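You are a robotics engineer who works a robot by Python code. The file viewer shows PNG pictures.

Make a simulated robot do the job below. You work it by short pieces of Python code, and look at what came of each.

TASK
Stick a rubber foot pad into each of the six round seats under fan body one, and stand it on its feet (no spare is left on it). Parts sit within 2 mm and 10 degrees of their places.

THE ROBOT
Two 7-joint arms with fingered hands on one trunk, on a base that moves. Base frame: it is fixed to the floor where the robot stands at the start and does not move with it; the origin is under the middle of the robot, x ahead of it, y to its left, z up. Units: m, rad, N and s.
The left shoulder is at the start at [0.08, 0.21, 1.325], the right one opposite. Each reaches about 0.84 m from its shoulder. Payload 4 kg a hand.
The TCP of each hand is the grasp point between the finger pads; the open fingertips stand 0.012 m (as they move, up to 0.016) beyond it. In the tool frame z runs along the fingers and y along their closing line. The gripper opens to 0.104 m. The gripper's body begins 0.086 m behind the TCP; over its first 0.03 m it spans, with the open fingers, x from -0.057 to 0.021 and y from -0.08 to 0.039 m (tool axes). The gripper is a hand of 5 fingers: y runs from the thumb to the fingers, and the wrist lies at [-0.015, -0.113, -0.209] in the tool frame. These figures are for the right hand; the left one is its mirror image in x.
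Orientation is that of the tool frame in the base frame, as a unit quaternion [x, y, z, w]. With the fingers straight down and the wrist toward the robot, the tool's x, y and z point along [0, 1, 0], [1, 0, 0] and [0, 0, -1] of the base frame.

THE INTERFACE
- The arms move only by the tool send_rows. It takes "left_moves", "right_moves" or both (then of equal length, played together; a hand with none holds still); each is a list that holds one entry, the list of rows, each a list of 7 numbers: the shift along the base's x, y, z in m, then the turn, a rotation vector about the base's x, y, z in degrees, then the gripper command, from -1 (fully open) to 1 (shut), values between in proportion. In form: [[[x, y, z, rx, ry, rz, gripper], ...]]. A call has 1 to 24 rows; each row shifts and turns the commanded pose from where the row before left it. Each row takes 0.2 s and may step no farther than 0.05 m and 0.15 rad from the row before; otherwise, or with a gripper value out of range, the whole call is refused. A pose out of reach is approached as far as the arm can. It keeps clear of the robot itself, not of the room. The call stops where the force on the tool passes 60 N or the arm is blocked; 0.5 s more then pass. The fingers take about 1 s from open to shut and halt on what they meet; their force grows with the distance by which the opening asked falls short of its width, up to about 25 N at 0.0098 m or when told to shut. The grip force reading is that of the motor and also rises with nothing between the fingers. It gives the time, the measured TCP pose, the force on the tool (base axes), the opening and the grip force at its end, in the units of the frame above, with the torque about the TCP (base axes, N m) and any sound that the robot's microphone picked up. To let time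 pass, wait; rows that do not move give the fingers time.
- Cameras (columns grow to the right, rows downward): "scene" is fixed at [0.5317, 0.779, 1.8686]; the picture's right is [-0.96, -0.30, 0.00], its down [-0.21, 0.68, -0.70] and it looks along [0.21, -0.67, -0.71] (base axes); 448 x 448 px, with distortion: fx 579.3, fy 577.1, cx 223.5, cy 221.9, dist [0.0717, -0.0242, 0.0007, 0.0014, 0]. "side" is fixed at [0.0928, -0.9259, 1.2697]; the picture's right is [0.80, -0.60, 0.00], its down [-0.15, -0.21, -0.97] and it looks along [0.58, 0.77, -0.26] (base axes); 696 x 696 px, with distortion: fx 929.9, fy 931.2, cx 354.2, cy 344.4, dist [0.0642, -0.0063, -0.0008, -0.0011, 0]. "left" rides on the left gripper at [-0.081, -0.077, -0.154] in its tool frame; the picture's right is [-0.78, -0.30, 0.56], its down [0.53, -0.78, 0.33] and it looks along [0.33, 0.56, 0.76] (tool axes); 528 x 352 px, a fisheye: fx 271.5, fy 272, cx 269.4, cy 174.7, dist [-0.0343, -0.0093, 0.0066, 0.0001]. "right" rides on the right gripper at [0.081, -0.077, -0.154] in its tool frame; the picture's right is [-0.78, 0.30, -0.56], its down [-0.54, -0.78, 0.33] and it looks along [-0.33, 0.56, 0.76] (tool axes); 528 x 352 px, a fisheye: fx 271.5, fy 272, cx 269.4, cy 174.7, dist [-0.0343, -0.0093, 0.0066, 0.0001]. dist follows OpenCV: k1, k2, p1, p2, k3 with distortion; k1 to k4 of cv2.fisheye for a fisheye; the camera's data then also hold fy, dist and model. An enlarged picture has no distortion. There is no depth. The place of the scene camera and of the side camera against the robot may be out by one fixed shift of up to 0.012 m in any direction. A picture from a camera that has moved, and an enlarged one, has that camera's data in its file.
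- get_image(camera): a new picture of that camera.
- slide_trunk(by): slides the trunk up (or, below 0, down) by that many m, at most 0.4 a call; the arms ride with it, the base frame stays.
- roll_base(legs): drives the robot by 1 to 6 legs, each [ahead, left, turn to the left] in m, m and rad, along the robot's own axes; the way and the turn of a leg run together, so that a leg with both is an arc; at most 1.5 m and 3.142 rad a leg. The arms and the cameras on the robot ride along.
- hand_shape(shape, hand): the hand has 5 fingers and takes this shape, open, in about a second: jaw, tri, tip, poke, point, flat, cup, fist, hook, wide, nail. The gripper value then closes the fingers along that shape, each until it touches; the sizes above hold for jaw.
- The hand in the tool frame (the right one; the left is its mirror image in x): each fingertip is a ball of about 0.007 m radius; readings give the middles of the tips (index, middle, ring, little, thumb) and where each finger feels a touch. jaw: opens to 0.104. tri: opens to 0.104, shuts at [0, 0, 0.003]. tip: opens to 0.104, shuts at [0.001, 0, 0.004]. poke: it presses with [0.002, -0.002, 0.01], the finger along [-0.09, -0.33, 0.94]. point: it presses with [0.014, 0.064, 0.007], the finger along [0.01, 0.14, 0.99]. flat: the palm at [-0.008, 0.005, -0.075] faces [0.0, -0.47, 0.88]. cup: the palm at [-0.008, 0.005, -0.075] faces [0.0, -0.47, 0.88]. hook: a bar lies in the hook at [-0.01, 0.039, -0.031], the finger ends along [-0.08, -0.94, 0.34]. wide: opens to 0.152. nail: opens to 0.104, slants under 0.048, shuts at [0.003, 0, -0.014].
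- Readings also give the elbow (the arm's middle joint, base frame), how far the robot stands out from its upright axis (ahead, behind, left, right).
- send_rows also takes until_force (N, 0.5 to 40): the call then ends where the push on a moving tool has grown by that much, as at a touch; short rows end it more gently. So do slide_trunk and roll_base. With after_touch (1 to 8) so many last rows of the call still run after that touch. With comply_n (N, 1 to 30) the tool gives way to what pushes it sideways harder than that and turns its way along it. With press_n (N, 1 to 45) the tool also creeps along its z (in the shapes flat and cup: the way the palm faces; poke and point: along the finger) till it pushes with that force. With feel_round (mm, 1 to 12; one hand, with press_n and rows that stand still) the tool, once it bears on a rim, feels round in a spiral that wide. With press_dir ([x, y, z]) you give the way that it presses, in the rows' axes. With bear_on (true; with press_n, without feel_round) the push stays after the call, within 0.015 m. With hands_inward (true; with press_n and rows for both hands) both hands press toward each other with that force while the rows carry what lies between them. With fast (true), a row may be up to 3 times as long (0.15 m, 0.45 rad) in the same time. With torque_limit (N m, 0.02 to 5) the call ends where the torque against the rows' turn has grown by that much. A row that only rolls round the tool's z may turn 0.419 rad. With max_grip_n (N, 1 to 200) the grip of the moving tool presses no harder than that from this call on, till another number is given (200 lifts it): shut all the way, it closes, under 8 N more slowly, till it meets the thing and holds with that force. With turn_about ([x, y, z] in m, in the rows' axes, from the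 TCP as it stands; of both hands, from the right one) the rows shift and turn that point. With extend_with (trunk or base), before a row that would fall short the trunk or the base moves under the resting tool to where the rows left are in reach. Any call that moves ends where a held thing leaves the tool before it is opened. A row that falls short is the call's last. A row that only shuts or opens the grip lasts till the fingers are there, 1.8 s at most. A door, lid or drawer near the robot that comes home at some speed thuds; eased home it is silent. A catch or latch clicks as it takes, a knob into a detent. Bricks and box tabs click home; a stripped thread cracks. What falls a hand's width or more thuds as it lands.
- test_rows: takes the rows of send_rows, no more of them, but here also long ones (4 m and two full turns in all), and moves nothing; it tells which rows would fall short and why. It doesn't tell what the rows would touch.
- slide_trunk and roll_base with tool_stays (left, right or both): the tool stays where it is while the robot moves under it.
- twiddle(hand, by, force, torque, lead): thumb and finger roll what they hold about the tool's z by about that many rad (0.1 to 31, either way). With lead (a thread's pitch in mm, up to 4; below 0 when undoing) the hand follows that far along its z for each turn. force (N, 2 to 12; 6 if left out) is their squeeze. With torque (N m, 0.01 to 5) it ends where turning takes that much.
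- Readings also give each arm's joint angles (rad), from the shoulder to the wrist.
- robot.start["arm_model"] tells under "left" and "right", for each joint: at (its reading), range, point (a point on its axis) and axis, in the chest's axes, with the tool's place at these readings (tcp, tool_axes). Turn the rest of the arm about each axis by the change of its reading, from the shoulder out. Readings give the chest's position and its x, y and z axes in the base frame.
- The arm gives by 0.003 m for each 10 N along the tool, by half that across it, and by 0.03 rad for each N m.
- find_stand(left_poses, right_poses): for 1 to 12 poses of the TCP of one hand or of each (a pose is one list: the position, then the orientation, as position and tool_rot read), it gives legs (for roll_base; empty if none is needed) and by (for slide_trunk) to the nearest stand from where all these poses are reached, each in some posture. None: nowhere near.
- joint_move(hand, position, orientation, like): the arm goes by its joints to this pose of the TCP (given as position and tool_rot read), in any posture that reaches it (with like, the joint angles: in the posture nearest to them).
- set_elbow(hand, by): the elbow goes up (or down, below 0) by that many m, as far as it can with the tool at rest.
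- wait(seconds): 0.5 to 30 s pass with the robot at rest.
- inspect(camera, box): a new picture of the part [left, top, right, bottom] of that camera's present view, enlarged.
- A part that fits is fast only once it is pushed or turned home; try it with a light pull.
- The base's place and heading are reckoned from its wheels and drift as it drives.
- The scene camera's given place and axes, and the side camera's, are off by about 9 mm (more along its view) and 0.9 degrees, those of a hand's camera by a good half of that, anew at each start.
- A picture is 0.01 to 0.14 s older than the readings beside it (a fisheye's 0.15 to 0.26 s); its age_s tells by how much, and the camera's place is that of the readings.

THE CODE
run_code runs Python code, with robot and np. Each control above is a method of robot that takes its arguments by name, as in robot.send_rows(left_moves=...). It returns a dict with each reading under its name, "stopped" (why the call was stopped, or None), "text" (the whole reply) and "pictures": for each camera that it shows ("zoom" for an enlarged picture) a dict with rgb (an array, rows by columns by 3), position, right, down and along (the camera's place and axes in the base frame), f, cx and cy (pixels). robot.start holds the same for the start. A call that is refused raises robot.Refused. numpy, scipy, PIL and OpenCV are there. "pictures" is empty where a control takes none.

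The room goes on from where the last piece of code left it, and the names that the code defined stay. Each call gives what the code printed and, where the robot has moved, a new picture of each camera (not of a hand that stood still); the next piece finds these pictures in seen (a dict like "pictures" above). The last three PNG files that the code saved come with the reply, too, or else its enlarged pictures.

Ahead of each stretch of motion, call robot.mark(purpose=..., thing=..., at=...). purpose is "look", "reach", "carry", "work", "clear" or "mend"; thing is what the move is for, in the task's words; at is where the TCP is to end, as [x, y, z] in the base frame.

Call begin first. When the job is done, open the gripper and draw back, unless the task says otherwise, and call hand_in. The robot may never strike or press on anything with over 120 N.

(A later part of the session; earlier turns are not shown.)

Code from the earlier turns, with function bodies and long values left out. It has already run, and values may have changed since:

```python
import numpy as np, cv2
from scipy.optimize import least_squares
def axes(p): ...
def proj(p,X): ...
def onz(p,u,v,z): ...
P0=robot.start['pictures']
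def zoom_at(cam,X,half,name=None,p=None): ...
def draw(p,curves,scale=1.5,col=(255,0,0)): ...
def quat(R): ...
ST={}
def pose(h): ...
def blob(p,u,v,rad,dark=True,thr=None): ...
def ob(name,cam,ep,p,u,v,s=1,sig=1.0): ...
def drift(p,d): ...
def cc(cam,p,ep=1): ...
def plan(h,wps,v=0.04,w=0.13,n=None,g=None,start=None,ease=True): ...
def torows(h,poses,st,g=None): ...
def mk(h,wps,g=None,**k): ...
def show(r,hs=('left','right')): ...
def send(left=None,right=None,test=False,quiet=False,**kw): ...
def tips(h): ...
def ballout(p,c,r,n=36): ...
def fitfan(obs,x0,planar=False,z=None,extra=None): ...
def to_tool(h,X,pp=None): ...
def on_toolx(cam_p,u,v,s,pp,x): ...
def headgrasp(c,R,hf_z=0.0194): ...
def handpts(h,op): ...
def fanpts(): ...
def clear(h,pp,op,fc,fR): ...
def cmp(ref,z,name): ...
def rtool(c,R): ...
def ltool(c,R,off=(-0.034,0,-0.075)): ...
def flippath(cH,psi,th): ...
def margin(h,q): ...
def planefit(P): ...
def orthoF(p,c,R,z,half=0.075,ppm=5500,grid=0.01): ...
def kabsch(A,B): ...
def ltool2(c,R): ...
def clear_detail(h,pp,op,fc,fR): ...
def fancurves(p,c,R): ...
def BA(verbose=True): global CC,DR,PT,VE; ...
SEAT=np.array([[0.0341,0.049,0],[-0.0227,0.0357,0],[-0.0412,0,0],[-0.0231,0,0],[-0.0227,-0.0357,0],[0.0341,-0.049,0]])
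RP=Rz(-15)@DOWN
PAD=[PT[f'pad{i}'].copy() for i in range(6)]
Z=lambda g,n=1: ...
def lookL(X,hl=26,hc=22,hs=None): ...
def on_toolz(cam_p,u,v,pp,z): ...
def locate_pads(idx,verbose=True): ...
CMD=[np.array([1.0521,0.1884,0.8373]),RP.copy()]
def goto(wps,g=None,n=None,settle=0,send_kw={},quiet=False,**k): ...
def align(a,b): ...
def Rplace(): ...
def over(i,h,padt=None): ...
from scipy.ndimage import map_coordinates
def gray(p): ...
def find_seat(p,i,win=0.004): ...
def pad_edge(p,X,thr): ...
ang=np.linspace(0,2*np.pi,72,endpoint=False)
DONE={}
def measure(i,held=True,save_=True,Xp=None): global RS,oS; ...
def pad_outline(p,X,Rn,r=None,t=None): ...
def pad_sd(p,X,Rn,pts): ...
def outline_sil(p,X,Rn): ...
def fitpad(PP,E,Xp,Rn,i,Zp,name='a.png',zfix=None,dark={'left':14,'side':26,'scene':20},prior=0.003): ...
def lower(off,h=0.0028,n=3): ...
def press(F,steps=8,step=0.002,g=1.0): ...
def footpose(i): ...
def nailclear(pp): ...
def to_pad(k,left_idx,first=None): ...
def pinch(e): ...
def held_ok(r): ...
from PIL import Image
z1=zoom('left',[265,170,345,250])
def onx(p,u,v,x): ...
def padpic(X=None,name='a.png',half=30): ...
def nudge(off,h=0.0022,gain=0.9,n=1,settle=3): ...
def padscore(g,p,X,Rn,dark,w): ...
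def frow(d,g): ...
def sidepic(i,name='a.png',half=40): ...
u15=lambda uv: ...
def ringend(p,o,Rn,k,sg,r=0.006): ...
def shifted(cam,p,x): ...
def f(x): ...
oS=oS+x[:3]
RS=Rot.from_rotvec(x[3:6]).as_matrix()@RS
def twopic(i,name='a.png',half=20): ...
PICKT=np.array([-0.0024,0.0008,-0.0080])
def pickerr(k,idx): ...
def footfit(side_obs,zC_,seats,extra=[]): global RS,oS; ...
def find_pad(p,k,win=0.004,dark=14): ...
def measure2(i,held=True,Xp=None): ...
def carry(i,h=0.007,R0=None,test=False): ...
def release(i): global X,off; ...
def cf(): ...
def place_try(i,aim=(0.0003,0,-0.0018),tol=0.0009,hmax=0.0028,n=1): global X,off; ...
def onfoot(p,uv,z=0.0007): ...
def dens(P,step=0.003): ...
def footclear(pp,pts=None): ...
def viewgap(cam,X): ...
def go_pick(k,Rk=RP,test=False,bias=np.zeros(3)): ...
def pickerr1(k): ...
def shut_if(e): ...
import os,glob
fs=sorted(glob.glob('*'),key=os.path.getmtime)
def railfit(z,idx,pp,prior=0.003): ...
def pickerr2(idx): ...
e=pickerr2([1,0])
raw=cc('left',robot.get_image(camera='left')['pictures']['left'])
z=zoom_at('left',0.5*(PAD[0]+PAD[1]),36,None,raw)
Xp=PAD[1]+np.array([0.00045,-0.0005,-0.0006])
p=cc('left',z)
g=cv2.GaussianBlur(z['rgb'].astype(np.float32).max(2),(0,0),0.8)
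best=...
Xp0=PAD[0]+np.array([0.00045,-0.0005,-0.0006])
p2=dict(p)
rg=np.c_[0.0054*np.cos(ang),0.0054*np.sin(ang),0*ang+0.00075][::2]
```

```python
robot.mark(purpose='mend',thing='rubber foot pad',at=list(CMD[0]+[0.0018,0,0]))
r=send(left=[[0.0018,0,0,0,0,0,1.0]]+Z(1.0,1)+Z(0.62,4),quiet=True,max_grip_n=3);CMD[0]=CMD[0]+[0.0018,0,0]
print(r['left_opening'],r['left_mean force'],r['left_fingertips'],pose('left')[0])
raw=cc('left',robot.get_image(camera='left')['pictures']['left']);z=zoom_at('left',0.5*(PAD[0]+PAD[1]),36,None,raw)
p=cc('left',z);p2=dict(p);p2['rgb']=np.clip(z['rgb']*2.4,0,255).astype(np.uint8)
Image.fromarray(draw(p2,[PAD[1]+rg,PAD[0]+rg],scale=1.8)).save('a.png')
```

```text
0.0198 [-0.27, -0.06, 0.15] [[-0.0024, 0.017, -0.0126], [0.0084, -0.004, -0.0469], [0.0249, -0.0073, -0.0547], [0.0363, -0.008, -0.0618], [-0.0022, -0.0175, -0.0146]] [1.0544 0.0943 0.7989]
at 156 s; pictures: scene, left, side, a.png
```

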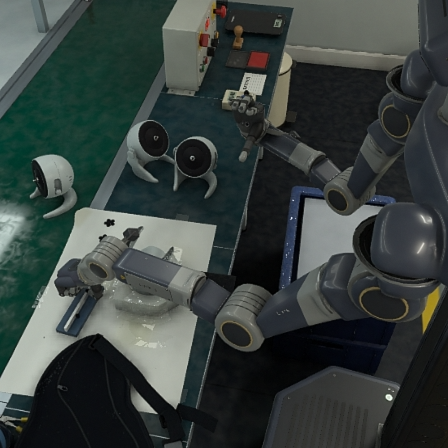

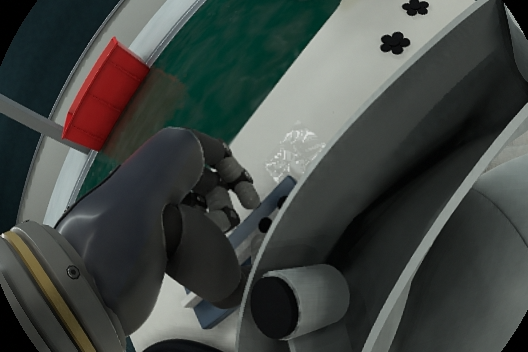

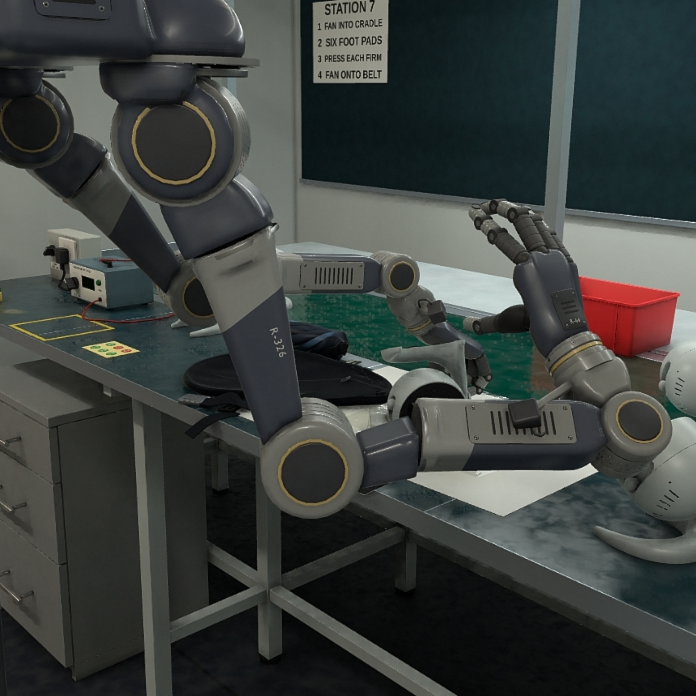

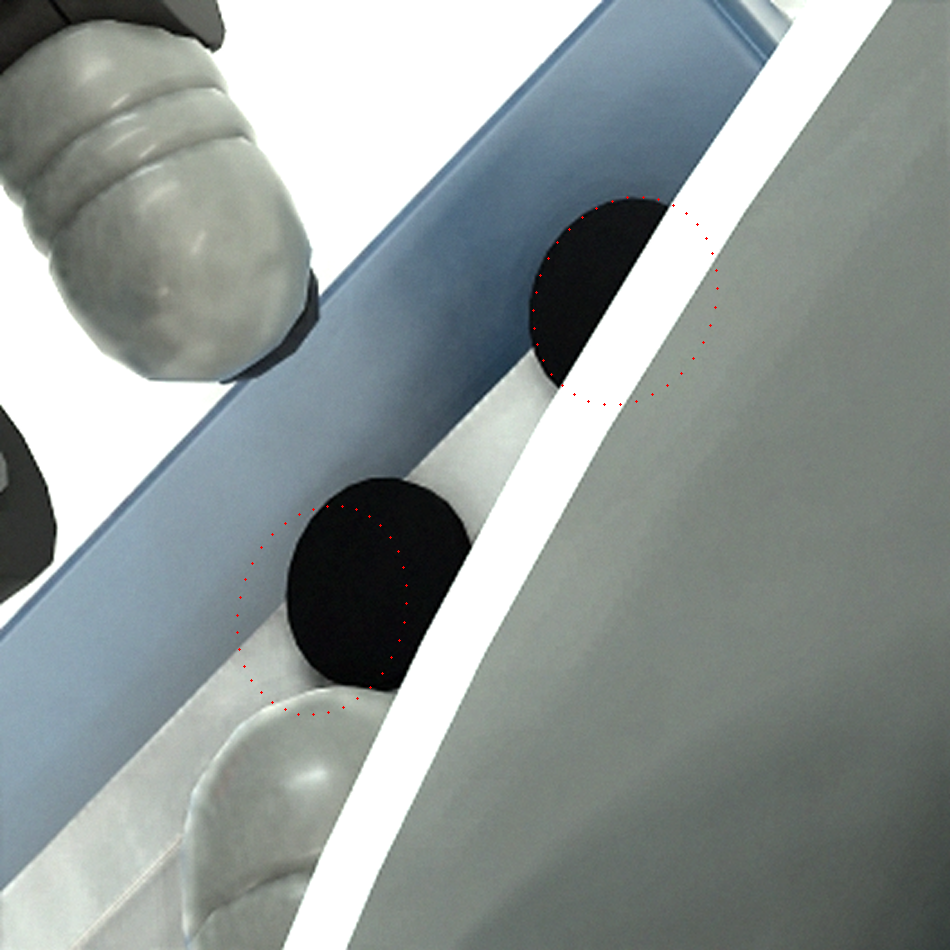

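```python
g=cv2.GaussianBlur(z['rgb'].astype(np.float32).max(2),(0,0),0.8)
def search(g,p,X,ra,rb,st=0.0001):
    b=max(((padscore(g,p,X+[a,b,0],np.eye(3),14,2),a,b) for a in np.arange(-ra,ra,.0003) for b in np.arange(-rb,rb,.0003)))
    b=max(((padscore(g,p,X+[a+b[1],c+b[2],0],np.eye(3),14,1.2),a+b[1],c+b[2]) for a in np.arange(-.0004,.0004,.00005) for c in np.arange(-.0004,.0004,.00005)))
    return b
b0=search(g,p,PAD[0],.002,.002);b1=search(g,p,PAD[1],.004,.006);print(b0,b1)
PAD1_old=PAD[1].copy();PAD[1]=PAD[1]+[b1[1]-b0[1],b1[2]-b0[2],0];print(PAD[1])
e=to_tool('left',PAD[1]+[b0[1],b0[2],0])-PICKT;print(np.round(e*1e3,1),np.round((pose('left')[0]-CMD[0])*1e3,1))
# nail outlines as seen now
print(to_tool('left',onz(p,275/1.8,358/1.8,0.806)),to_tool('left',onz(p,317/1.8,290/1.8,0.806)),to_tool('left',onz(p,225/1.8,381/1.8,0.806)))
```

```text
(np.float32(0.3377756), np.float64(9.999999999999956e-05), np.float64(0.0002499999999999996)) (np.float32(0.6733312), np.float64(-0.0010000000000000007), np.float64(-0.0032000000000000006))
[1.0516 0.0902 0.806 ]
[-2.  -2.4  0.9] [ 0.5 -1.2  1.5]
[-0.0026  0.0132 -0.0071] [-0.0064  0.0153 -0.0071] [ 0.0008  0.0137 -0.0071]
at 156 s; pictures: none, as the robot has not moved
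```

```python
robot.mark(purpose='reach',thing='rubber foot pad',at=list(PAD[1]))
r=goto([(CMD[0]+CMD[1]@np.array([-0.0013,-0.002,0.0008]),CMD[1])],n=1,g=0.62,settle=3,quiet=True,send_kw=dict(max_grip_n=5))
print(pose('left')[0],np.round((pose('left')[0]-CMD[0])*1e3,1),r['left_fingertips'][0],r['left_fingertips'][4])
e=pickerr2([1,0])
```

```text
[1.0518 0.0937 0.7964] [ 0.2 -1.1 -0.2] [-0.0024, 0.017, -0.0126] [-0.0022, -0.0175, -0.0146]
edge pts {1: 34, 0: 0} rms 0.12 grow 0.01 d [-0.45 -1.19 -0.65] e [-2.29 -0.21 -0.97]
by reading [-1.  -0.1 -1.6]
at 156 s; pictures: scene, side, 543_zoom.png
```

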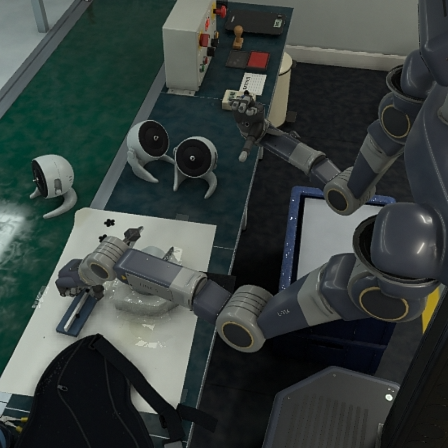

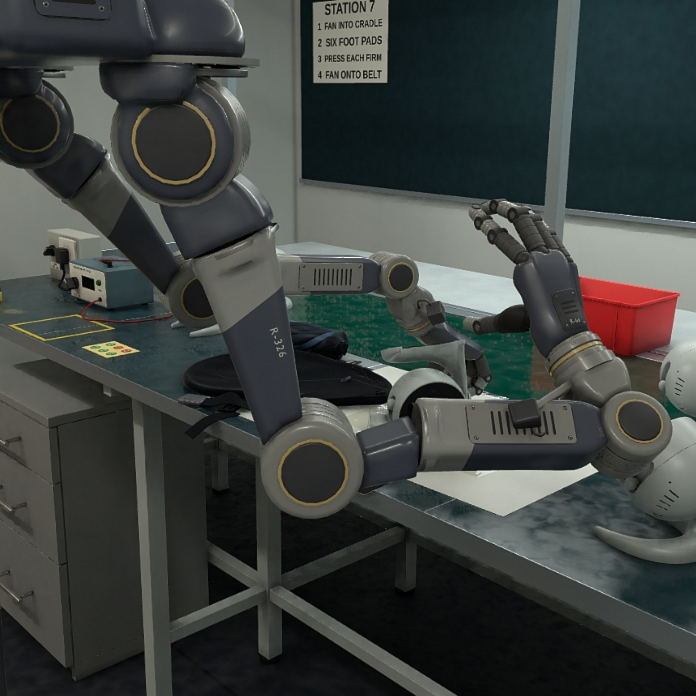

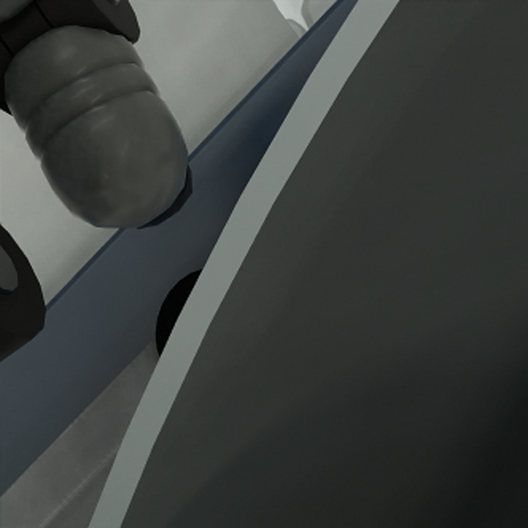

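```python
fs=sorted(glob.glob('pics/*'));print(len(fs),fs[-16:])
im=Image.open([f for f in fs if f.endswith('.png')][-1]);print(im.size,im.info)
```

```text
1346 ['pics/540_scene.json', 'pics/540_scene.png', 'pics/540_side.json', 'pics/540_side.png', 'pics/542_left.json', 'pics/542_left.png', 'pics/543_zoom.json', 'pics/543_zoom.png', 'pics/544_left.json', 'pics/544_left.png', 'pics/544_right.json', 'pics/544_right.png', 'pics/544_scene.json', 'pics/544_scene.png', 'pics/544_side.json', 'pics/544_side.png']
(696, 696) {}
at 156 s; pictures: none, as the robot has not moved
```

```python
import json
def loadpic(f):
    j=json.load(open(f[:-4]+'.json'));p={k:(np.array(v) if isinstance(v,list) else v) for k,v in j.items()};p['rgb']=np.array(Image.open(f).convert('RGB'));return p
for f in sorted(glob.glob('pics/5[1-4]*_left.png')):
    p=loadpic(f);print(f,p['position'],p.get('age_s'))
print(json.load(open('pics/542_left.json')))
```

```text
pics/513_left.png [0.8881 0.0513 1.0794] 0.242
pics/515_left.png [0.9577 0.0371 0.9529] 0.233
pics/517_left.png [0.9577 0.0371 0.9529] 0.233
pics/519_left.png [0.9578 0.036  0.954 ] 0.242
pics/521_left.png [0.9578 0.036  0.954 ] 0.242
pics/523_left.png [0.9579 0.036  0.954 ] 0.25
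pics/525_left.png [0.9579 0.036  0.954 ] 0.25
pics/526_left.png [0.9579 0.036  0.954 ] 0.25
pics/529_left.png [0.9583 0.0358 0.9515] 0.261
pics/532_left.png [0.9587 0.0358 0.9515] 0.256
pics/534_left.png [0.9587 0.0358 0.9515] 0.256
pics/535_left.png [0.9587 0.0358 0.9515] 0.256
pics/538_left.png [0.9598 0.0358 0.9518] 0.249
pics/540_left.png [0.9598 0.0358 0.9518] 0.249
pics/542_left.png [0.9575 0.0339 0.9502] 0.246
pics/544_left.png [0.9575 0.0339 0.9502] 0.246
{'position': [0.9575, 0.0339, 0.9502], 'right': [-0.4888, -0.669, -0.5599], 'down': [-0.6085, 0.7213, -0.3308], 'along': [0.6251, 0.179, -0.7597], 'f': 271.5, 'cx': 269.4, 'cy': 174.7, 'fy': 272.0, 'dist': [-0.0343, -0.0093, 0.0066, 0.0001], 'model': 'fisheye', 'age_s': 0.246}
at 156 s; pictures: none, as the robot has not moved
```

```python
def edges_of(p,X,Rn,w=6,lo_max=16,hi=(28,200)):
    g=cv2.GaussianBlur(p['rgb'].astype(np.float32).max(2),(0,0),0.5);P,Nn=outline_sil(p,X,Rn);ts=np.arange(-w,w+.01,0.1);EP=[]
    for a,(q,n) in enumerate(zip(P,Nn)):
        pr=map_coordinates(g,[q[1]+ts*n[1],q[0]+ts*n[0]],order=1,mode='nearest')
        if pr[:8].mean()>lo_max: continue
        j=np.argmax(pr>22)
        if j<18 or j>len(ts)-20: continue
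        lo_,hi_=pr[j-17],pr[j+16]
        if not hi[0]<hi_<hi[1]: continue
        jj=np.argmax(pr>0.5*(lo_+hi_));EP.append((a,q+ts[jj]*n))
    return EP
def numjac(f,st): return lambda x:np.array([(f(x+dx)-f(x-dx))/2/np.abs(dx).max() for dx in np.diag(st)]).T
ref=cc('left',loadpic('pics/525_left.png'));ref['position']=ref['position']-np.array([0.00023,-0.00125,-0.00014])
X4=oS+RS@(SEAT[4]+DONE[4])
def padfit1(p,X,Rn):
    g=cv2.GaussianBlur(p['rgb'].astype(np.float32).max(2),(0,0),0.5)
    X=X+max(((padscore(g,p,X+dd,Rn,14,2),tuple(dd)) for dd in [a*np.array(p['right'])+b*np.array(p['down']) for a in np.arange(-.004,.0041,.0004) for b in np.arange(-.004,.0041,.0004)]))[1]
    for w in(6,4,4):
        EP=edges_of(p,X,Rn,w)
        def f(x):
            P,Nn=outline_sil(p,X+x,Rn);return np.array([(q-P[a])@Nn[a] for a,q in EP])/0.3
        s=least_squares(f,np.zeros(3),jac=numjac(f,[1e-4]*3),x_scale=.001,loss='soft_l1');X=X+s.x
    return X,len(EP),float(np.sqrt(np.mean(s.fun**2))*.3)
X4r,n_,rm=padfit1(ref,X4,RS);print('pad4 vs model',np.round((X4r-X4)*1e3,2),n_,rm)
gr=cv2.cvtColor(ref['rgb'],cv2.COLOR_RGB2GRAY)
msk=np.zeros_like(gr);cv2.circle(msk,(395,42),22,255,-1);cv2.circle(msk,(412,12),14,255,-1);cv2.rectangle(msk,(262,115),(305,165),255,-1);cv2.rectangle(msk,(60,30),(160,125),255,-1);cv2.rectangle(msk,(185,290),(225,335),255,-1)
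FP=cv2.goodFeaturesToTrack(gr,80,0.02,4,mask=msk)[:,0];FX=np.array([onz(ref,u,v,0.785 if u>170 else 0.80) for u,v in FP])
def camsolve(pic):
    p=cc('left',pic);g=cv2.cvtColor(p['rgb'],cv2.COLOR_RGB2GRAY)
    q,st,_=cv2.calcOpticalFlowPyrLK(gr,g,FP.astype(np.float32),proj(p,FX).astype(np.float32),winSize=(11,11),maxLevel=1,flags=cv2.OPTFLOW_USE_INITIAL_FLOW);ok=st[:,0]>0
    X,n_,rm=padfit1(p,X4r,RS);c4=axes(p)@(X-p['position'])
    def f(x):
        pp=shifted('left',p,x);return np.r_[((proj(pp,FX[ok])-q[ok])/0.25).ravel(),(axes(pp)@(X4r-pp['position'])-c4)/0.00005]
    s=least_squares(f,np.zeros(6),x_scale=[.001]*3+[.01]*3,loss='soft_l1');pp=shifted('left',p,s.x)
    return pp,p,np.median(np.abs(s.fun[:-3]))*.25,n_,rm
def tcp_from(pp,p,rawpic):
    # rigid motion that takes the read camera to the solved one, applied to the read tool pose
    Ar=axes(rawpic).T;Rt=Ar@np.array([[-0.78,-0.30,0.56],[0.53,-0.78,0.33],[0.33,0.56,0.76]]);return axes(pp).T@axes(p)
for nm,X_ in(('515',PAD1_old),('525',PAD1_old),('529',PAD1_old),('540',PAD[1]),('544',PAD[1])):
    pic=loadpic(f'pics/{nm}_left.png');pp,p,md,n_,rm=camsolve(pic)
    if nm=='544':
        pl_,Rl=pose('left');CT=(axes(p)@Rl,axes(p)@(pl_-p['position']))
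    globals()['S'+nm]=pp;print(nm,np.round((pp['position']-p['position'])*1e3,2),round(md,2),n_,round(rm,2))
for nm,X_ in(('515',PAD1_old),('525',PAD1_old),('529',PAD1_old),('540',PAD[1]),('544',PAD[1])):
    pp=globals()['S'+nm];print(nm,'e',np.round((CT[0].T@(axes(pp)@(X_-pp['position'])-CT[1])-PICKT)*1e3,2))
```

```text
pad4 vs model [ 0.19  0.28 -0.18] 45 0.13761536510531028
515 [ 0.05 -0.02  0.19] 0.13 48 0.12
525 [-0.24  1.26  0.12] 0.01 45 0.13
529 [-0.52  0.65  0.69] 0.11 47 0.13
540 [-0.78 -0.08  1.03] 0.27 92 0.2
544 [-0.38  1.27  1.51] 0.21 48 0.11
515 e [-0.42  0.75  1.16]
525 e [-0.63  0.8   2.27]
529 e [0.19 0.53 0.27]
540 e [-3.09 -0.84  0.84]
544 e [-2.01  0.48 -0.12]
at 156 s; pictures: none, as the robot has not moved
```

```python
L_=[]
for f in sorted(glob.glob('pics/*_left.json')):
    j=json.load(open(f));q=np.array(j['position'])
    if 0.945<q[0]<0.97 and 0.945<q[2]<0.96 and q[1]>0.05: L_.append((f[5:-10],q))
last=None
for n,q in L_:
    if last is None or np.abs(q-last).max()>1e-5: print(n,q)
    last=q
print([n for n,q in L_])
```

```text
174 [0.9595 0.1276 0.9512]
178 [0.9589 0.1285 0.9523]
262 [0.9586 0.1061 0.9507]
286 [0.9568 0.0836 0.9545]
292 [0.9566 0.0828 0.9517]
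299 [0.9561 0.0819 0.9528]
303 [0.9563 0.0819 0.9526]
460 [0.9578 0.0603 0.9527]
467 [0.9553 0.0599 0.9525]
473 [0.9552 0.0581 0.9519]
479 [0.9553 0.0596 0.9528]
482 [0.9552 0.0597 0.9526]
['174', '175', '178', '182', '262', '265', '286', '288', '290', '292', '294', '296', '299', '301', '303', '305', '460', '465', '467', '469', '471', '473', '475', '477', '479', '482', '484']
at 156 s; pictures: none, as the robot has not moved
```

```python
PADO=[q.copy() for q in PAD];PADO[1]=PAD1_old.copy()
def camframe_err(pp,X): return CT[0].T@(axes(pp)@(X-pp['position'])-CT[1])-PICKT
def railcam(z,idx):
    global PAD
    keep=PAD;PAD=PADO
    import io,contextlib
    with contextlib.redirect_stdout(io.StringIO()) as o: e=railfit(z,idx,(np.zeros(3),np.eye(3)))
    PAD=keep
    return e+PICKT-PADO[idx[0]],o.getvalue()
for lab,ln,k,idx in(('good1','178',5,[1,2,3,4]),('fail2','262',4,[1,2,3]),('good3','299',3,[0,1,2]),('good4 (stale?)','479',2,[0,1,2]),('good4 closed','482',2,[1,0])):
    zf=[f for f in sorted(glob.glob('pics/*_zoom.png')) if int(f[5:-9])>int(ln)][0]
    d,txt=railcam(loadpic(zf),idx);pp=cc('left',loadpic(f'pics/{ln}_left.png'));pp['position']=pp['position']-d
    print(lab,zf,txt[:60].strip(),'e',np.round(camframe_err(pp,PADO[k])*1e3,2))
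print('bad5',np.round(camframe_err(S529,PAD1_old)*1e3,2),'now',np.round(camframe_err(S544,PAD[1])*1e3,2))
```

```text
good1 pics/179_zoom.png edge pts {1: 59, 2: 117, 3: 120, 4: 120} rms 0.14 grow 0.12 e [ 0.22  1.69 -0.03]
fail2 pics/263_zoom.png edge pts {1: 120, 2: 120, 3: 113} rms 0.13 grow 0.15 d [ 0.9 e [-0.38  2.02 -1.48]
good3 pics/300_zoom.png edge pts {0: 120, 1: 120, 2: 118} rms 0.21 grow 0.27 d [-0.7 e [-0.09  1.86  1.48]
good4 (stale?) pics/480_zoom.png edge pts {0: 120, 1: 116, 2: 120} rms 0.25 grow 0.3 d [-0.06 e [0.24 2.63 1.03]
good4 closed pics/483_zoom.png edge pts {1: 115, 0: 0} rms 0.23 grow -0.37 d [-1.51 -0.29 e [-0.84  1.58 -0.5 ]
bad5 [0.19 0.53 0.27] now [-2.01  0.48 -0.12]
at 156 s; pictures: none, as the robot has not moved
```

```python
EGOOD=np.array([0.0001,0.002,0.0008])
e=camframe_err(S544,PAD[1])-EGOOD
def pickerr3(X):
    pic=robot.get_image(camera='left')['pictures']['left'];pp,p,md,n_,rm=camsolve(pic)
    e=camframe_err(pp,X)-EGOOD;print('e',np.round(e*1e3,2),'cam vs read',np.round((pp['position']-p['position'])*1e3,1),round(md,2),n_,round(rm,2));return e
r=goto([(CMD[0]+CMD[1]@e,CMD[1])],n=1,g=0.62,settle=3,quiet=True)
e=pickerr3(PAD[1])
if abs(e[2])<0.0007 and abs(e[0])<0.001 and abs(e[1])<0.0008:
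    r=send(left=Z(1.0),max_grip_n=5,quiet=True)
    print('shut',r['left_opening'],r['left_grip_force'],r.get('left_touch'),r['left_wrist_force'],r['left_fingertips'][0],r['left_fingertips'][4])
z=padpic(name='b.png')
```

```text
e [-1.2   0.6  -0.06] cam vs read [-0.3  1.   0.5] 0.48 73 0.13
at 158 s; pictures: scene, side, b.png
```

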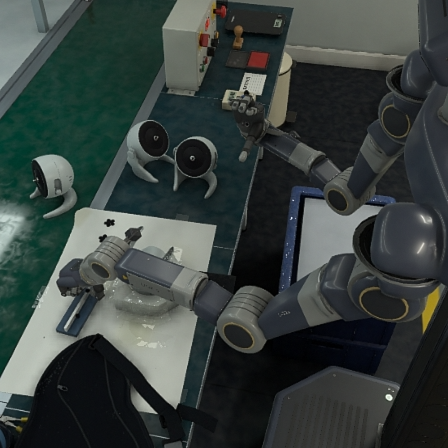

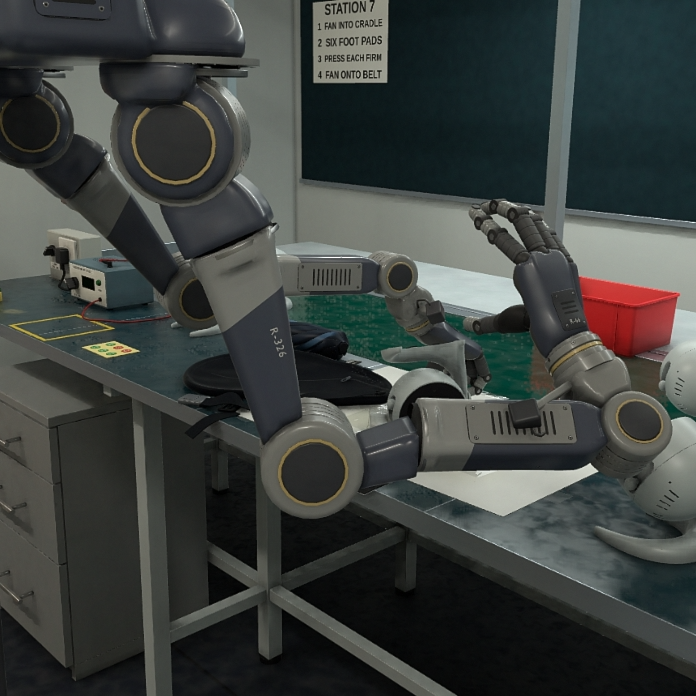

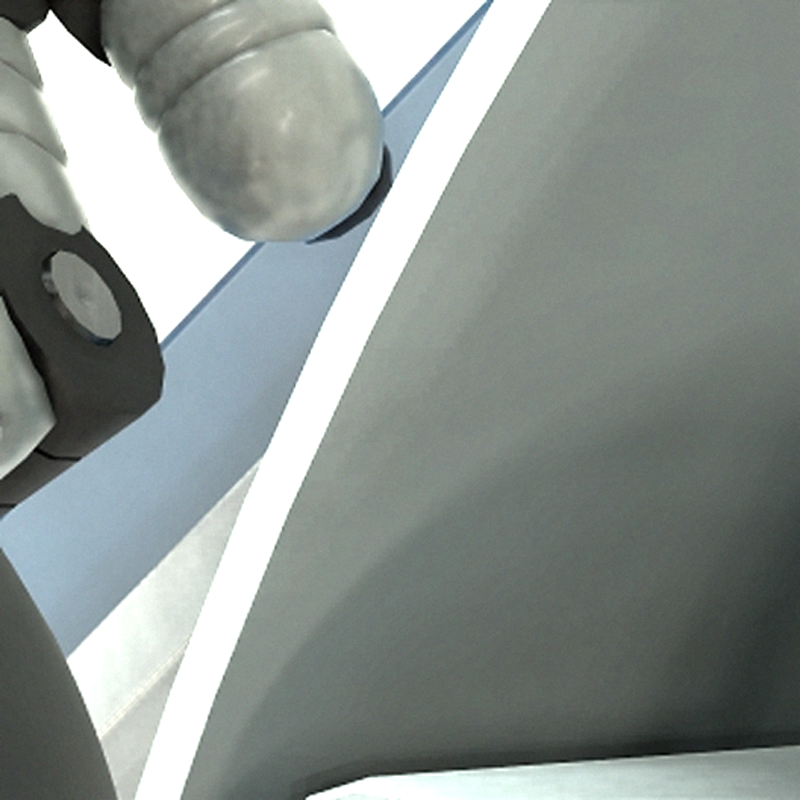

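```python
def camsolve(pic,verbose=False):
    p=cc('left',pic);g=cv2.cvtColor(p['rgb'],cv2.COLOR_RGB2GRAY)
    q,st,er=cv2.calcOpticalFlowPyrLK(gr,g,FP.astype(np.float32),proj(p,FX).astype(np.float32),winSize=(9,9),maxLevel=0,flags=cv2.OPTFLOW_USE_INITIAL_FLOW)
    ok=(st[:,0]>0)&(er[:,0]<6)&np.array([viewgap(np.array(p['position']),X)>2.5 and viewgap(np.array(ref['position']),X)>2.5 for X in FX])
    X,n_,rm=padfit1(p,X4r,RS);c4=axes(p)@(X-p['position'])
    def f(x):
        pp=shifted('left',p,x);return np.r_[((proj(pp,FX[ok])-q[ok])/0.2).ravel(),(axes(pp)@(X4r-pp['position'])-c4)/0.00003]
    s=least_squares(f,np.zeros(6),x_scale=[.001]*3+[.01]*3,loss='soft_l1');pp=shifted('left',p,s.x)
    if verbose: print(np.c_[FP[ok],np.round(s.fun[:-3].reshape(-1,2)*.2,2)])
    return pp,p,np.median(np.abs(s.fun[:-3]))*.2,n_,rm
pic=robot.get_image(camera='left')['pictures']['left'];pp,p,md,n_,rm=camsolve(pic,True)
e=pickerr3(PAD[1])
for nm,X_ in(('529',PAD1_old),('544',PAD[1])):
    pp=camsolve(loadpic(f'pics/{nm}_left.png'))[0];print(nm,np.round((camframe_err(pp,X_)-EGOOD)*1e3,2))
```

```text
[[195.   295.     0.19   0.07]
 [201.   298.    -0.13  -0.16]
 [ 74.   113.    -0.15  -0.01]
 [143.    57.     0.11   0.07]]
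e [-1.5   1.08 -0.33] cam vs read [-0.1  0.5  0.2] 0.08 51 0.12
529 [ 0.09 -1.54 -0.67]
544 [-2.13 -1.55 -1.16]
at 158 s; pictures: none, as the robot has not moved
```

```python
r=goto([(CMD[0]+CMD[1]@np.array([-0.0014,0.0004,-0.0001]),CMD[1])],n=1,g=0.62,settle=3,quiet=True)
e=pickerr3(PAD[1])
if abs(e[2])<0.0008 and abs(e[0])<0.001 and -0.0007<e[1]<0.0013:
    r=send(left=Z(1.0),max_grip_n=5,quiet=True)
    print('shut',r['left_opening'],r['left_grip_force'],r.get('left_touch'),r['left_wrist_force'],r['left_fingertips'][0],r['left_fingertips'][4])
z=padpic(name='b.png')
```

```text
e [0.35 0.03 0.14] cam vs read [-1.4  0.8  0.8] 0.72 61 0.13
shut 0.0059 5.0 [[-0.0049, 0.005, -0.0073], None, None, None, [-0.0014, -0.0066, -0.0077]] [3.2, -0.1, 0.3] [-0.0037, 0.01, -0.0131] [-0.003, -0.0114, -0.0161]
at 160 s; pictures: scene, left, side, b.png
```

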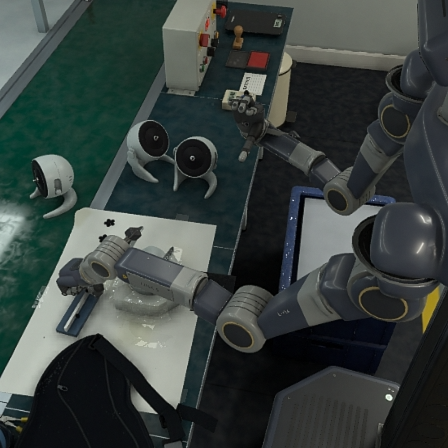

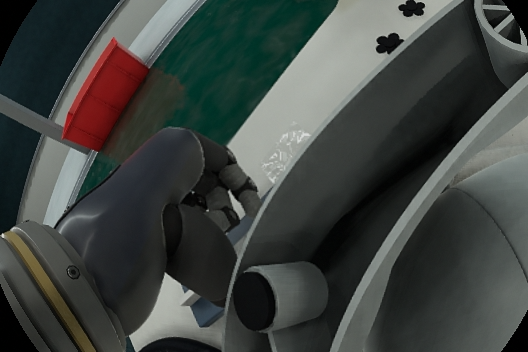

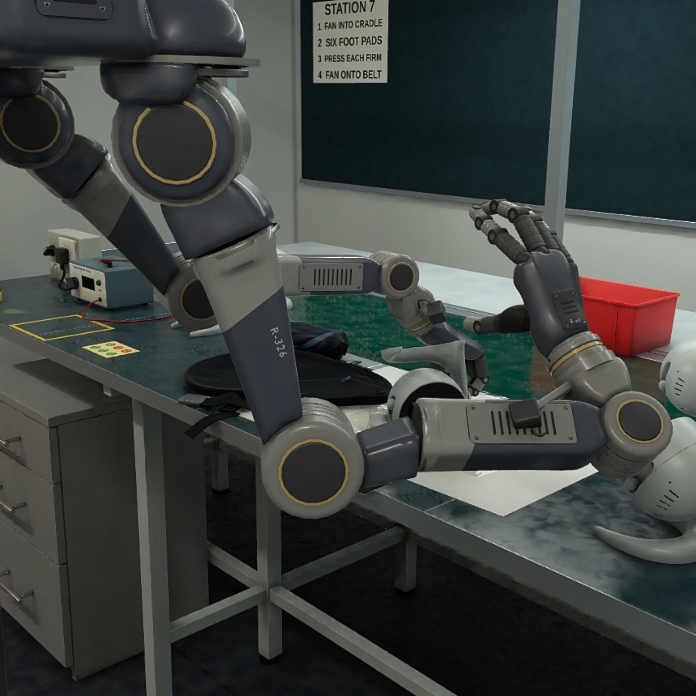

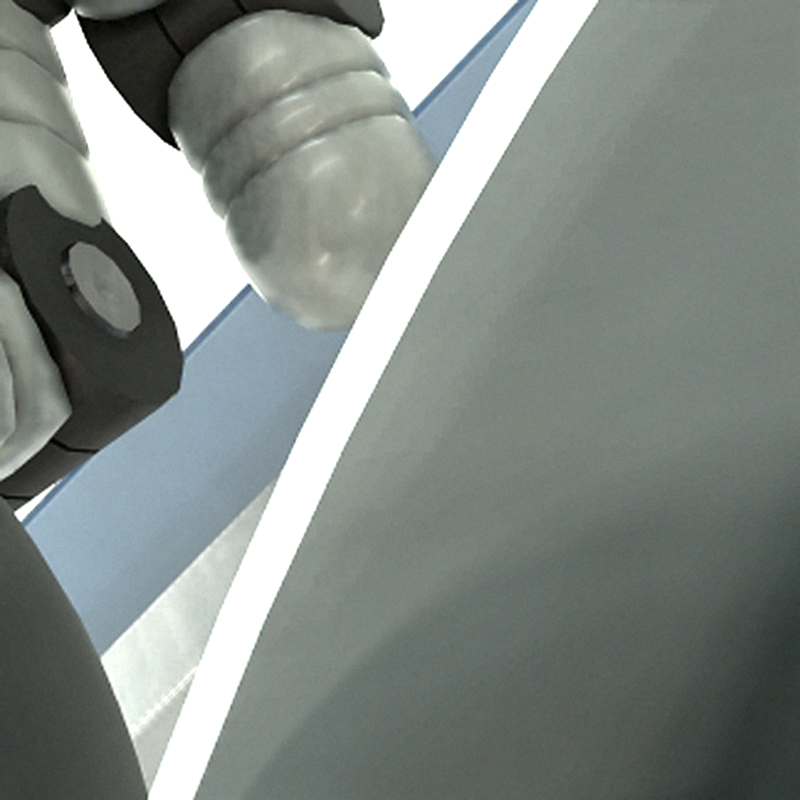

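```python
r=send(left=[[0.0015,0,0,0,0,0,1.0]]+Z(1.0,3),quiet=True);CMD[0]=CMD[0]+[0.0015,0,0]
print(r['left_opening'],r['left_grip_force'],r.get('left_touch'),r['left_mean force'],r['left_fingertips'][0],r['left_fingertips'][4])
z=padpic(name='b.png')
z=zoom_at('scene',PAD[1],16,None,cc('scene',P0['scene']));Image.fromarray(cv2.resize(np.clip(z['rgb']*2,0,255).astype(np.uint8),(800,800),interpolation=cv2.INTER_CUBIC)).save('a.png')
```

```text
0.0053 4.9 [[-0.0064, 0.0056, -0.0064], None, None, None, [-0.0025, -0.0072, -0.0084]] [1.28, -0.04, 1.49] [-0.004, 0.0093, -0.0131] [-0.003, -0.0114, -0.0161]
at 161 s; pictures: scene, side, b.png, a.png
```

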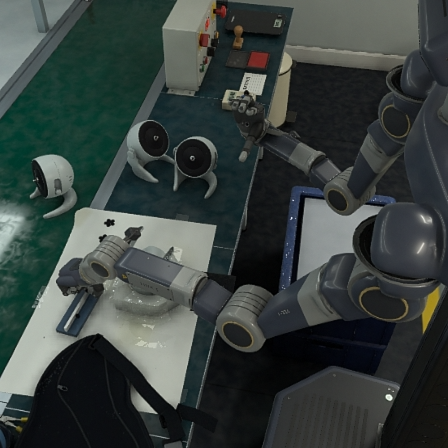

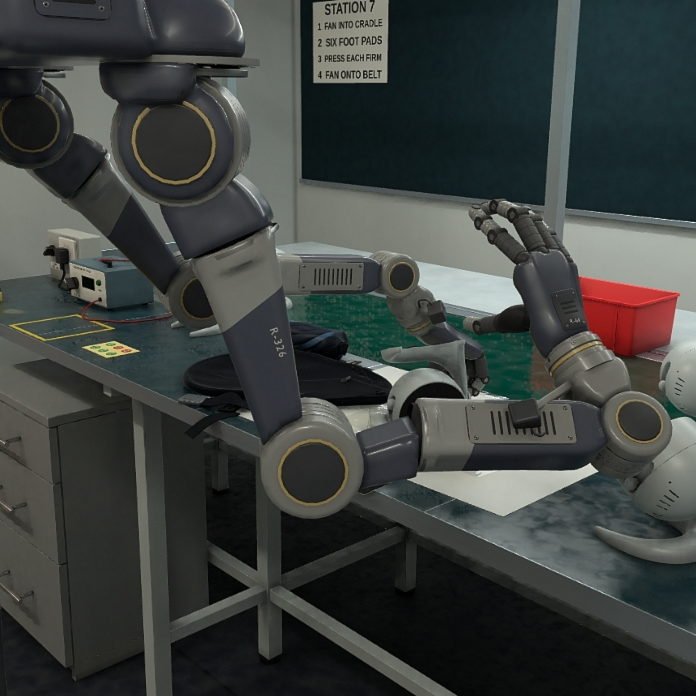

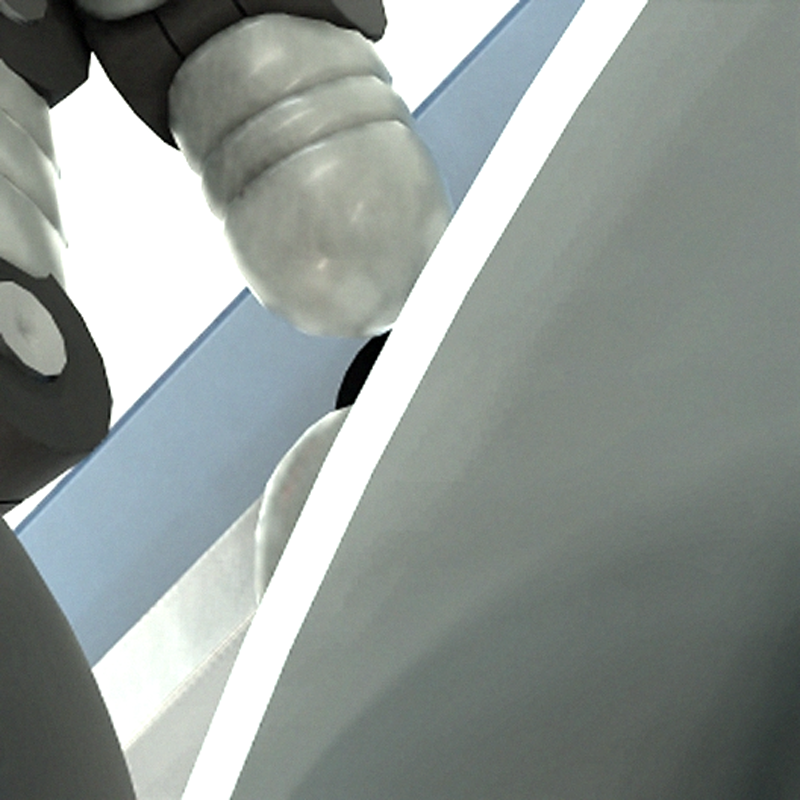

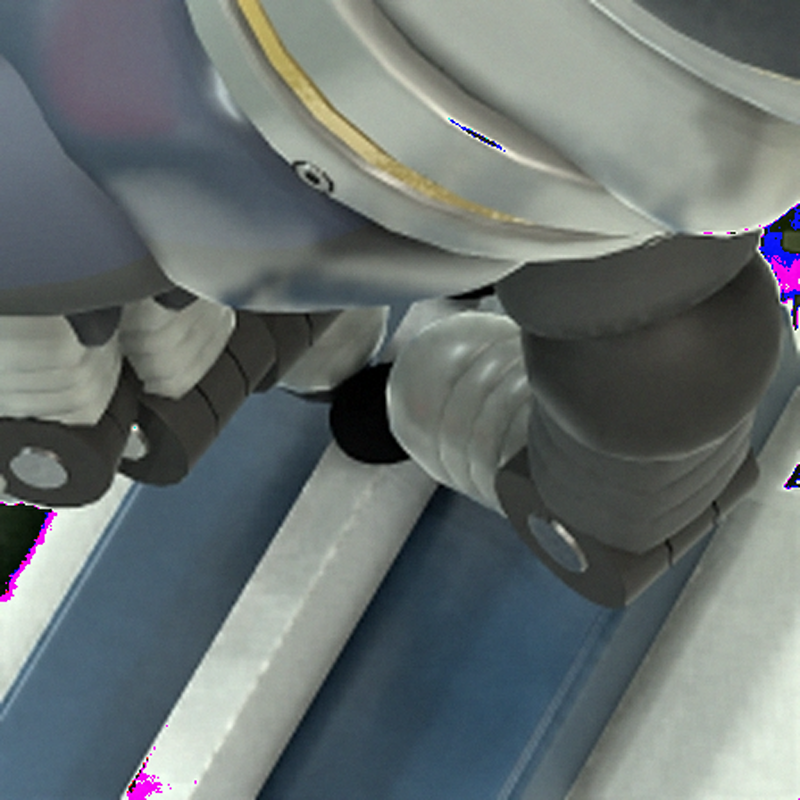

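```python
cur=robot.get_image(camera='left')['pictures']['left']['rgb']
ims=[loadpic(f'pics/{n}_left.png')['rgb'] for n in('182','305','484','534')]+[cur]
out=[]
for im in ims:
    c=cv2.resize(np.clip(im[175:310,205:290].astype(float)*2.2,0,255).astype(np.uint8),None,fx=4.4,fy=4.4,interpolation=cv2.INTER_CUBIC)
    for y in range(0,c.shape[0],44): c[y,::3]=(255,0,0)
    for x in range(0,c.shape[1],44): c[::3,x]=(255,0,0)
    out.append(c)
Image.fromarray(np.hstack(out)).save('a.png')
z=zoom_at('scene',PAD[1],9,None,cc('scene',P0['scene']));Image.fromarray(cv2.resize(np.clip(z['rgb']*2.0,0,255).astype(np.uint8),(800,800),interpolation=cv2.INTER_CUBIC)).save('b.png')
z=zoom_at('side',PAD[1]+[0,0,0.01],25,None,cc('side',P0['side']));Image.fromarray(np.clip(z['rgb']*2.0,0,255).astype(np.uint8)).save('c.png')
```

```text
at 161 s; pictures: a.png, b.png, c.png
```

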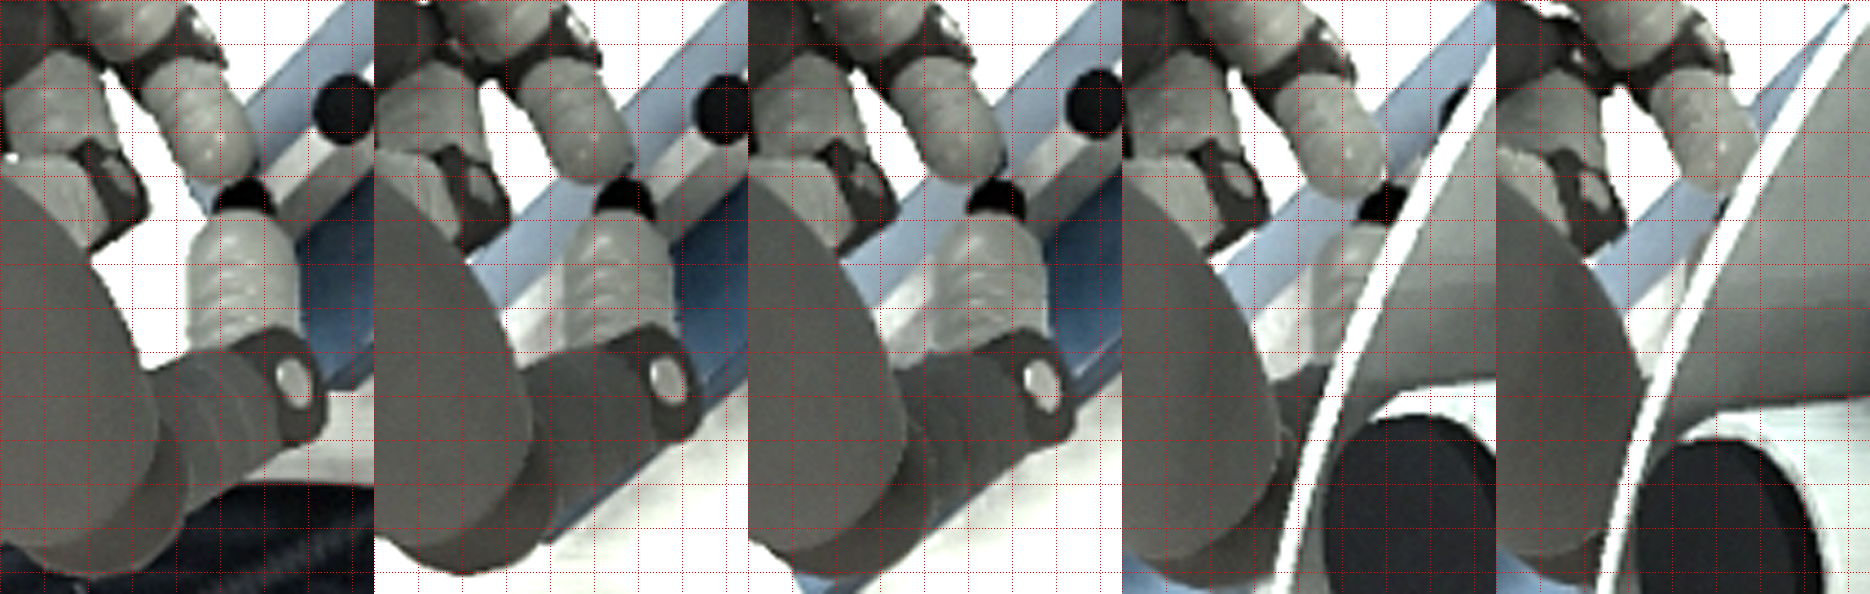

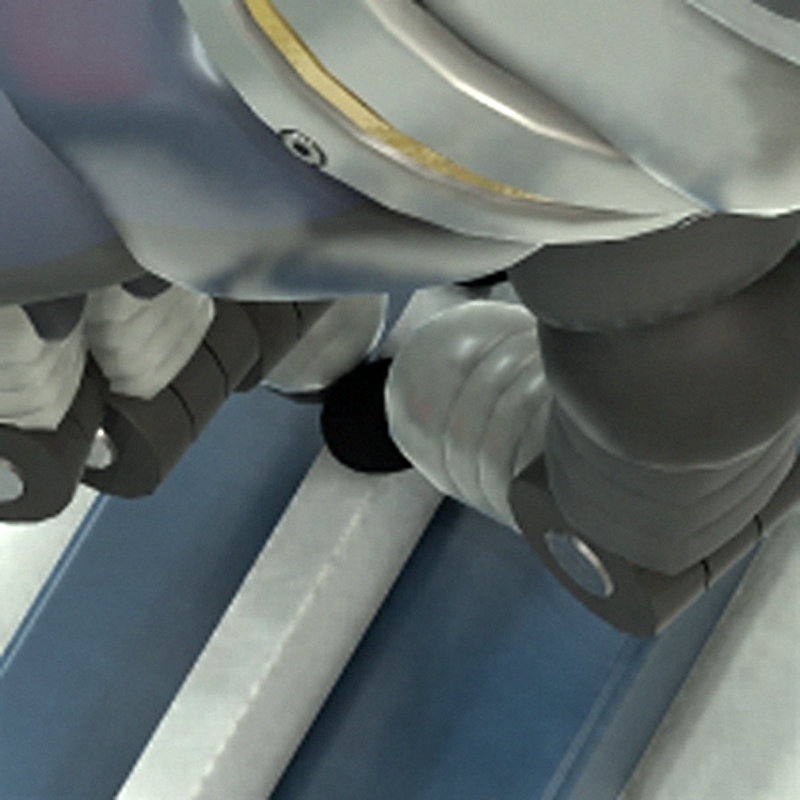

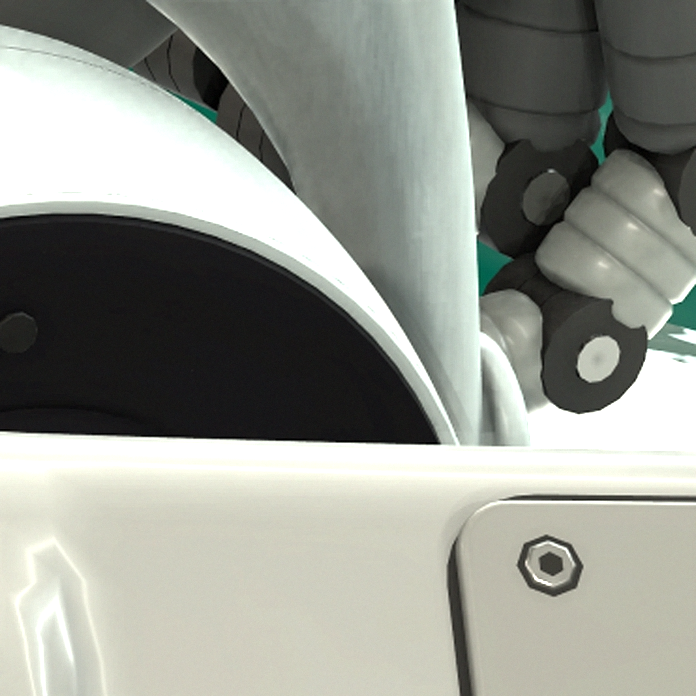

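```python
robot.mark(purpose='carry',thing='rubber foot pad',at=list(over(0,0.002)[0]))
r=send(left=[[0.001,0,0.0005,0,0,0,0.93],[0,0,0.0015,0,0,0,0.93]]+Z(0.93,3),quiet=True);CMD[0]=CMD[0]+[0.001,0,0.002]
print(r['stopped'],r['left_opening'],r['left_grip_force'],r.get('left_touch'),r['left_mean force'],r['left_fingertips'][0],r['left_fingertips'][4])
z=padpic(name='b.png')
z=zoom_at('scene',PAD[1],9,None,cc('scene',P0['scene']));Image.fromarray(cv2.resize(np.clip(z['rgb']*2.0,0,255).astype(np.uint8),(800,800),interpolation=cv2.INTER_CUBIC)).save('a.png')
```

```text
None 0.0049 3.9 [[-0.0009, 0.0038, -0.007], None, None, None, [-0.0014, -0.0072, -0.0075]] [0.02, 0.45, -0.46] [-0.0042, 0.0079, -0.0136] [-0.004, -0.0128, -0.0148]
at 162 s; pictures: scene, side, b.png, a.png
```

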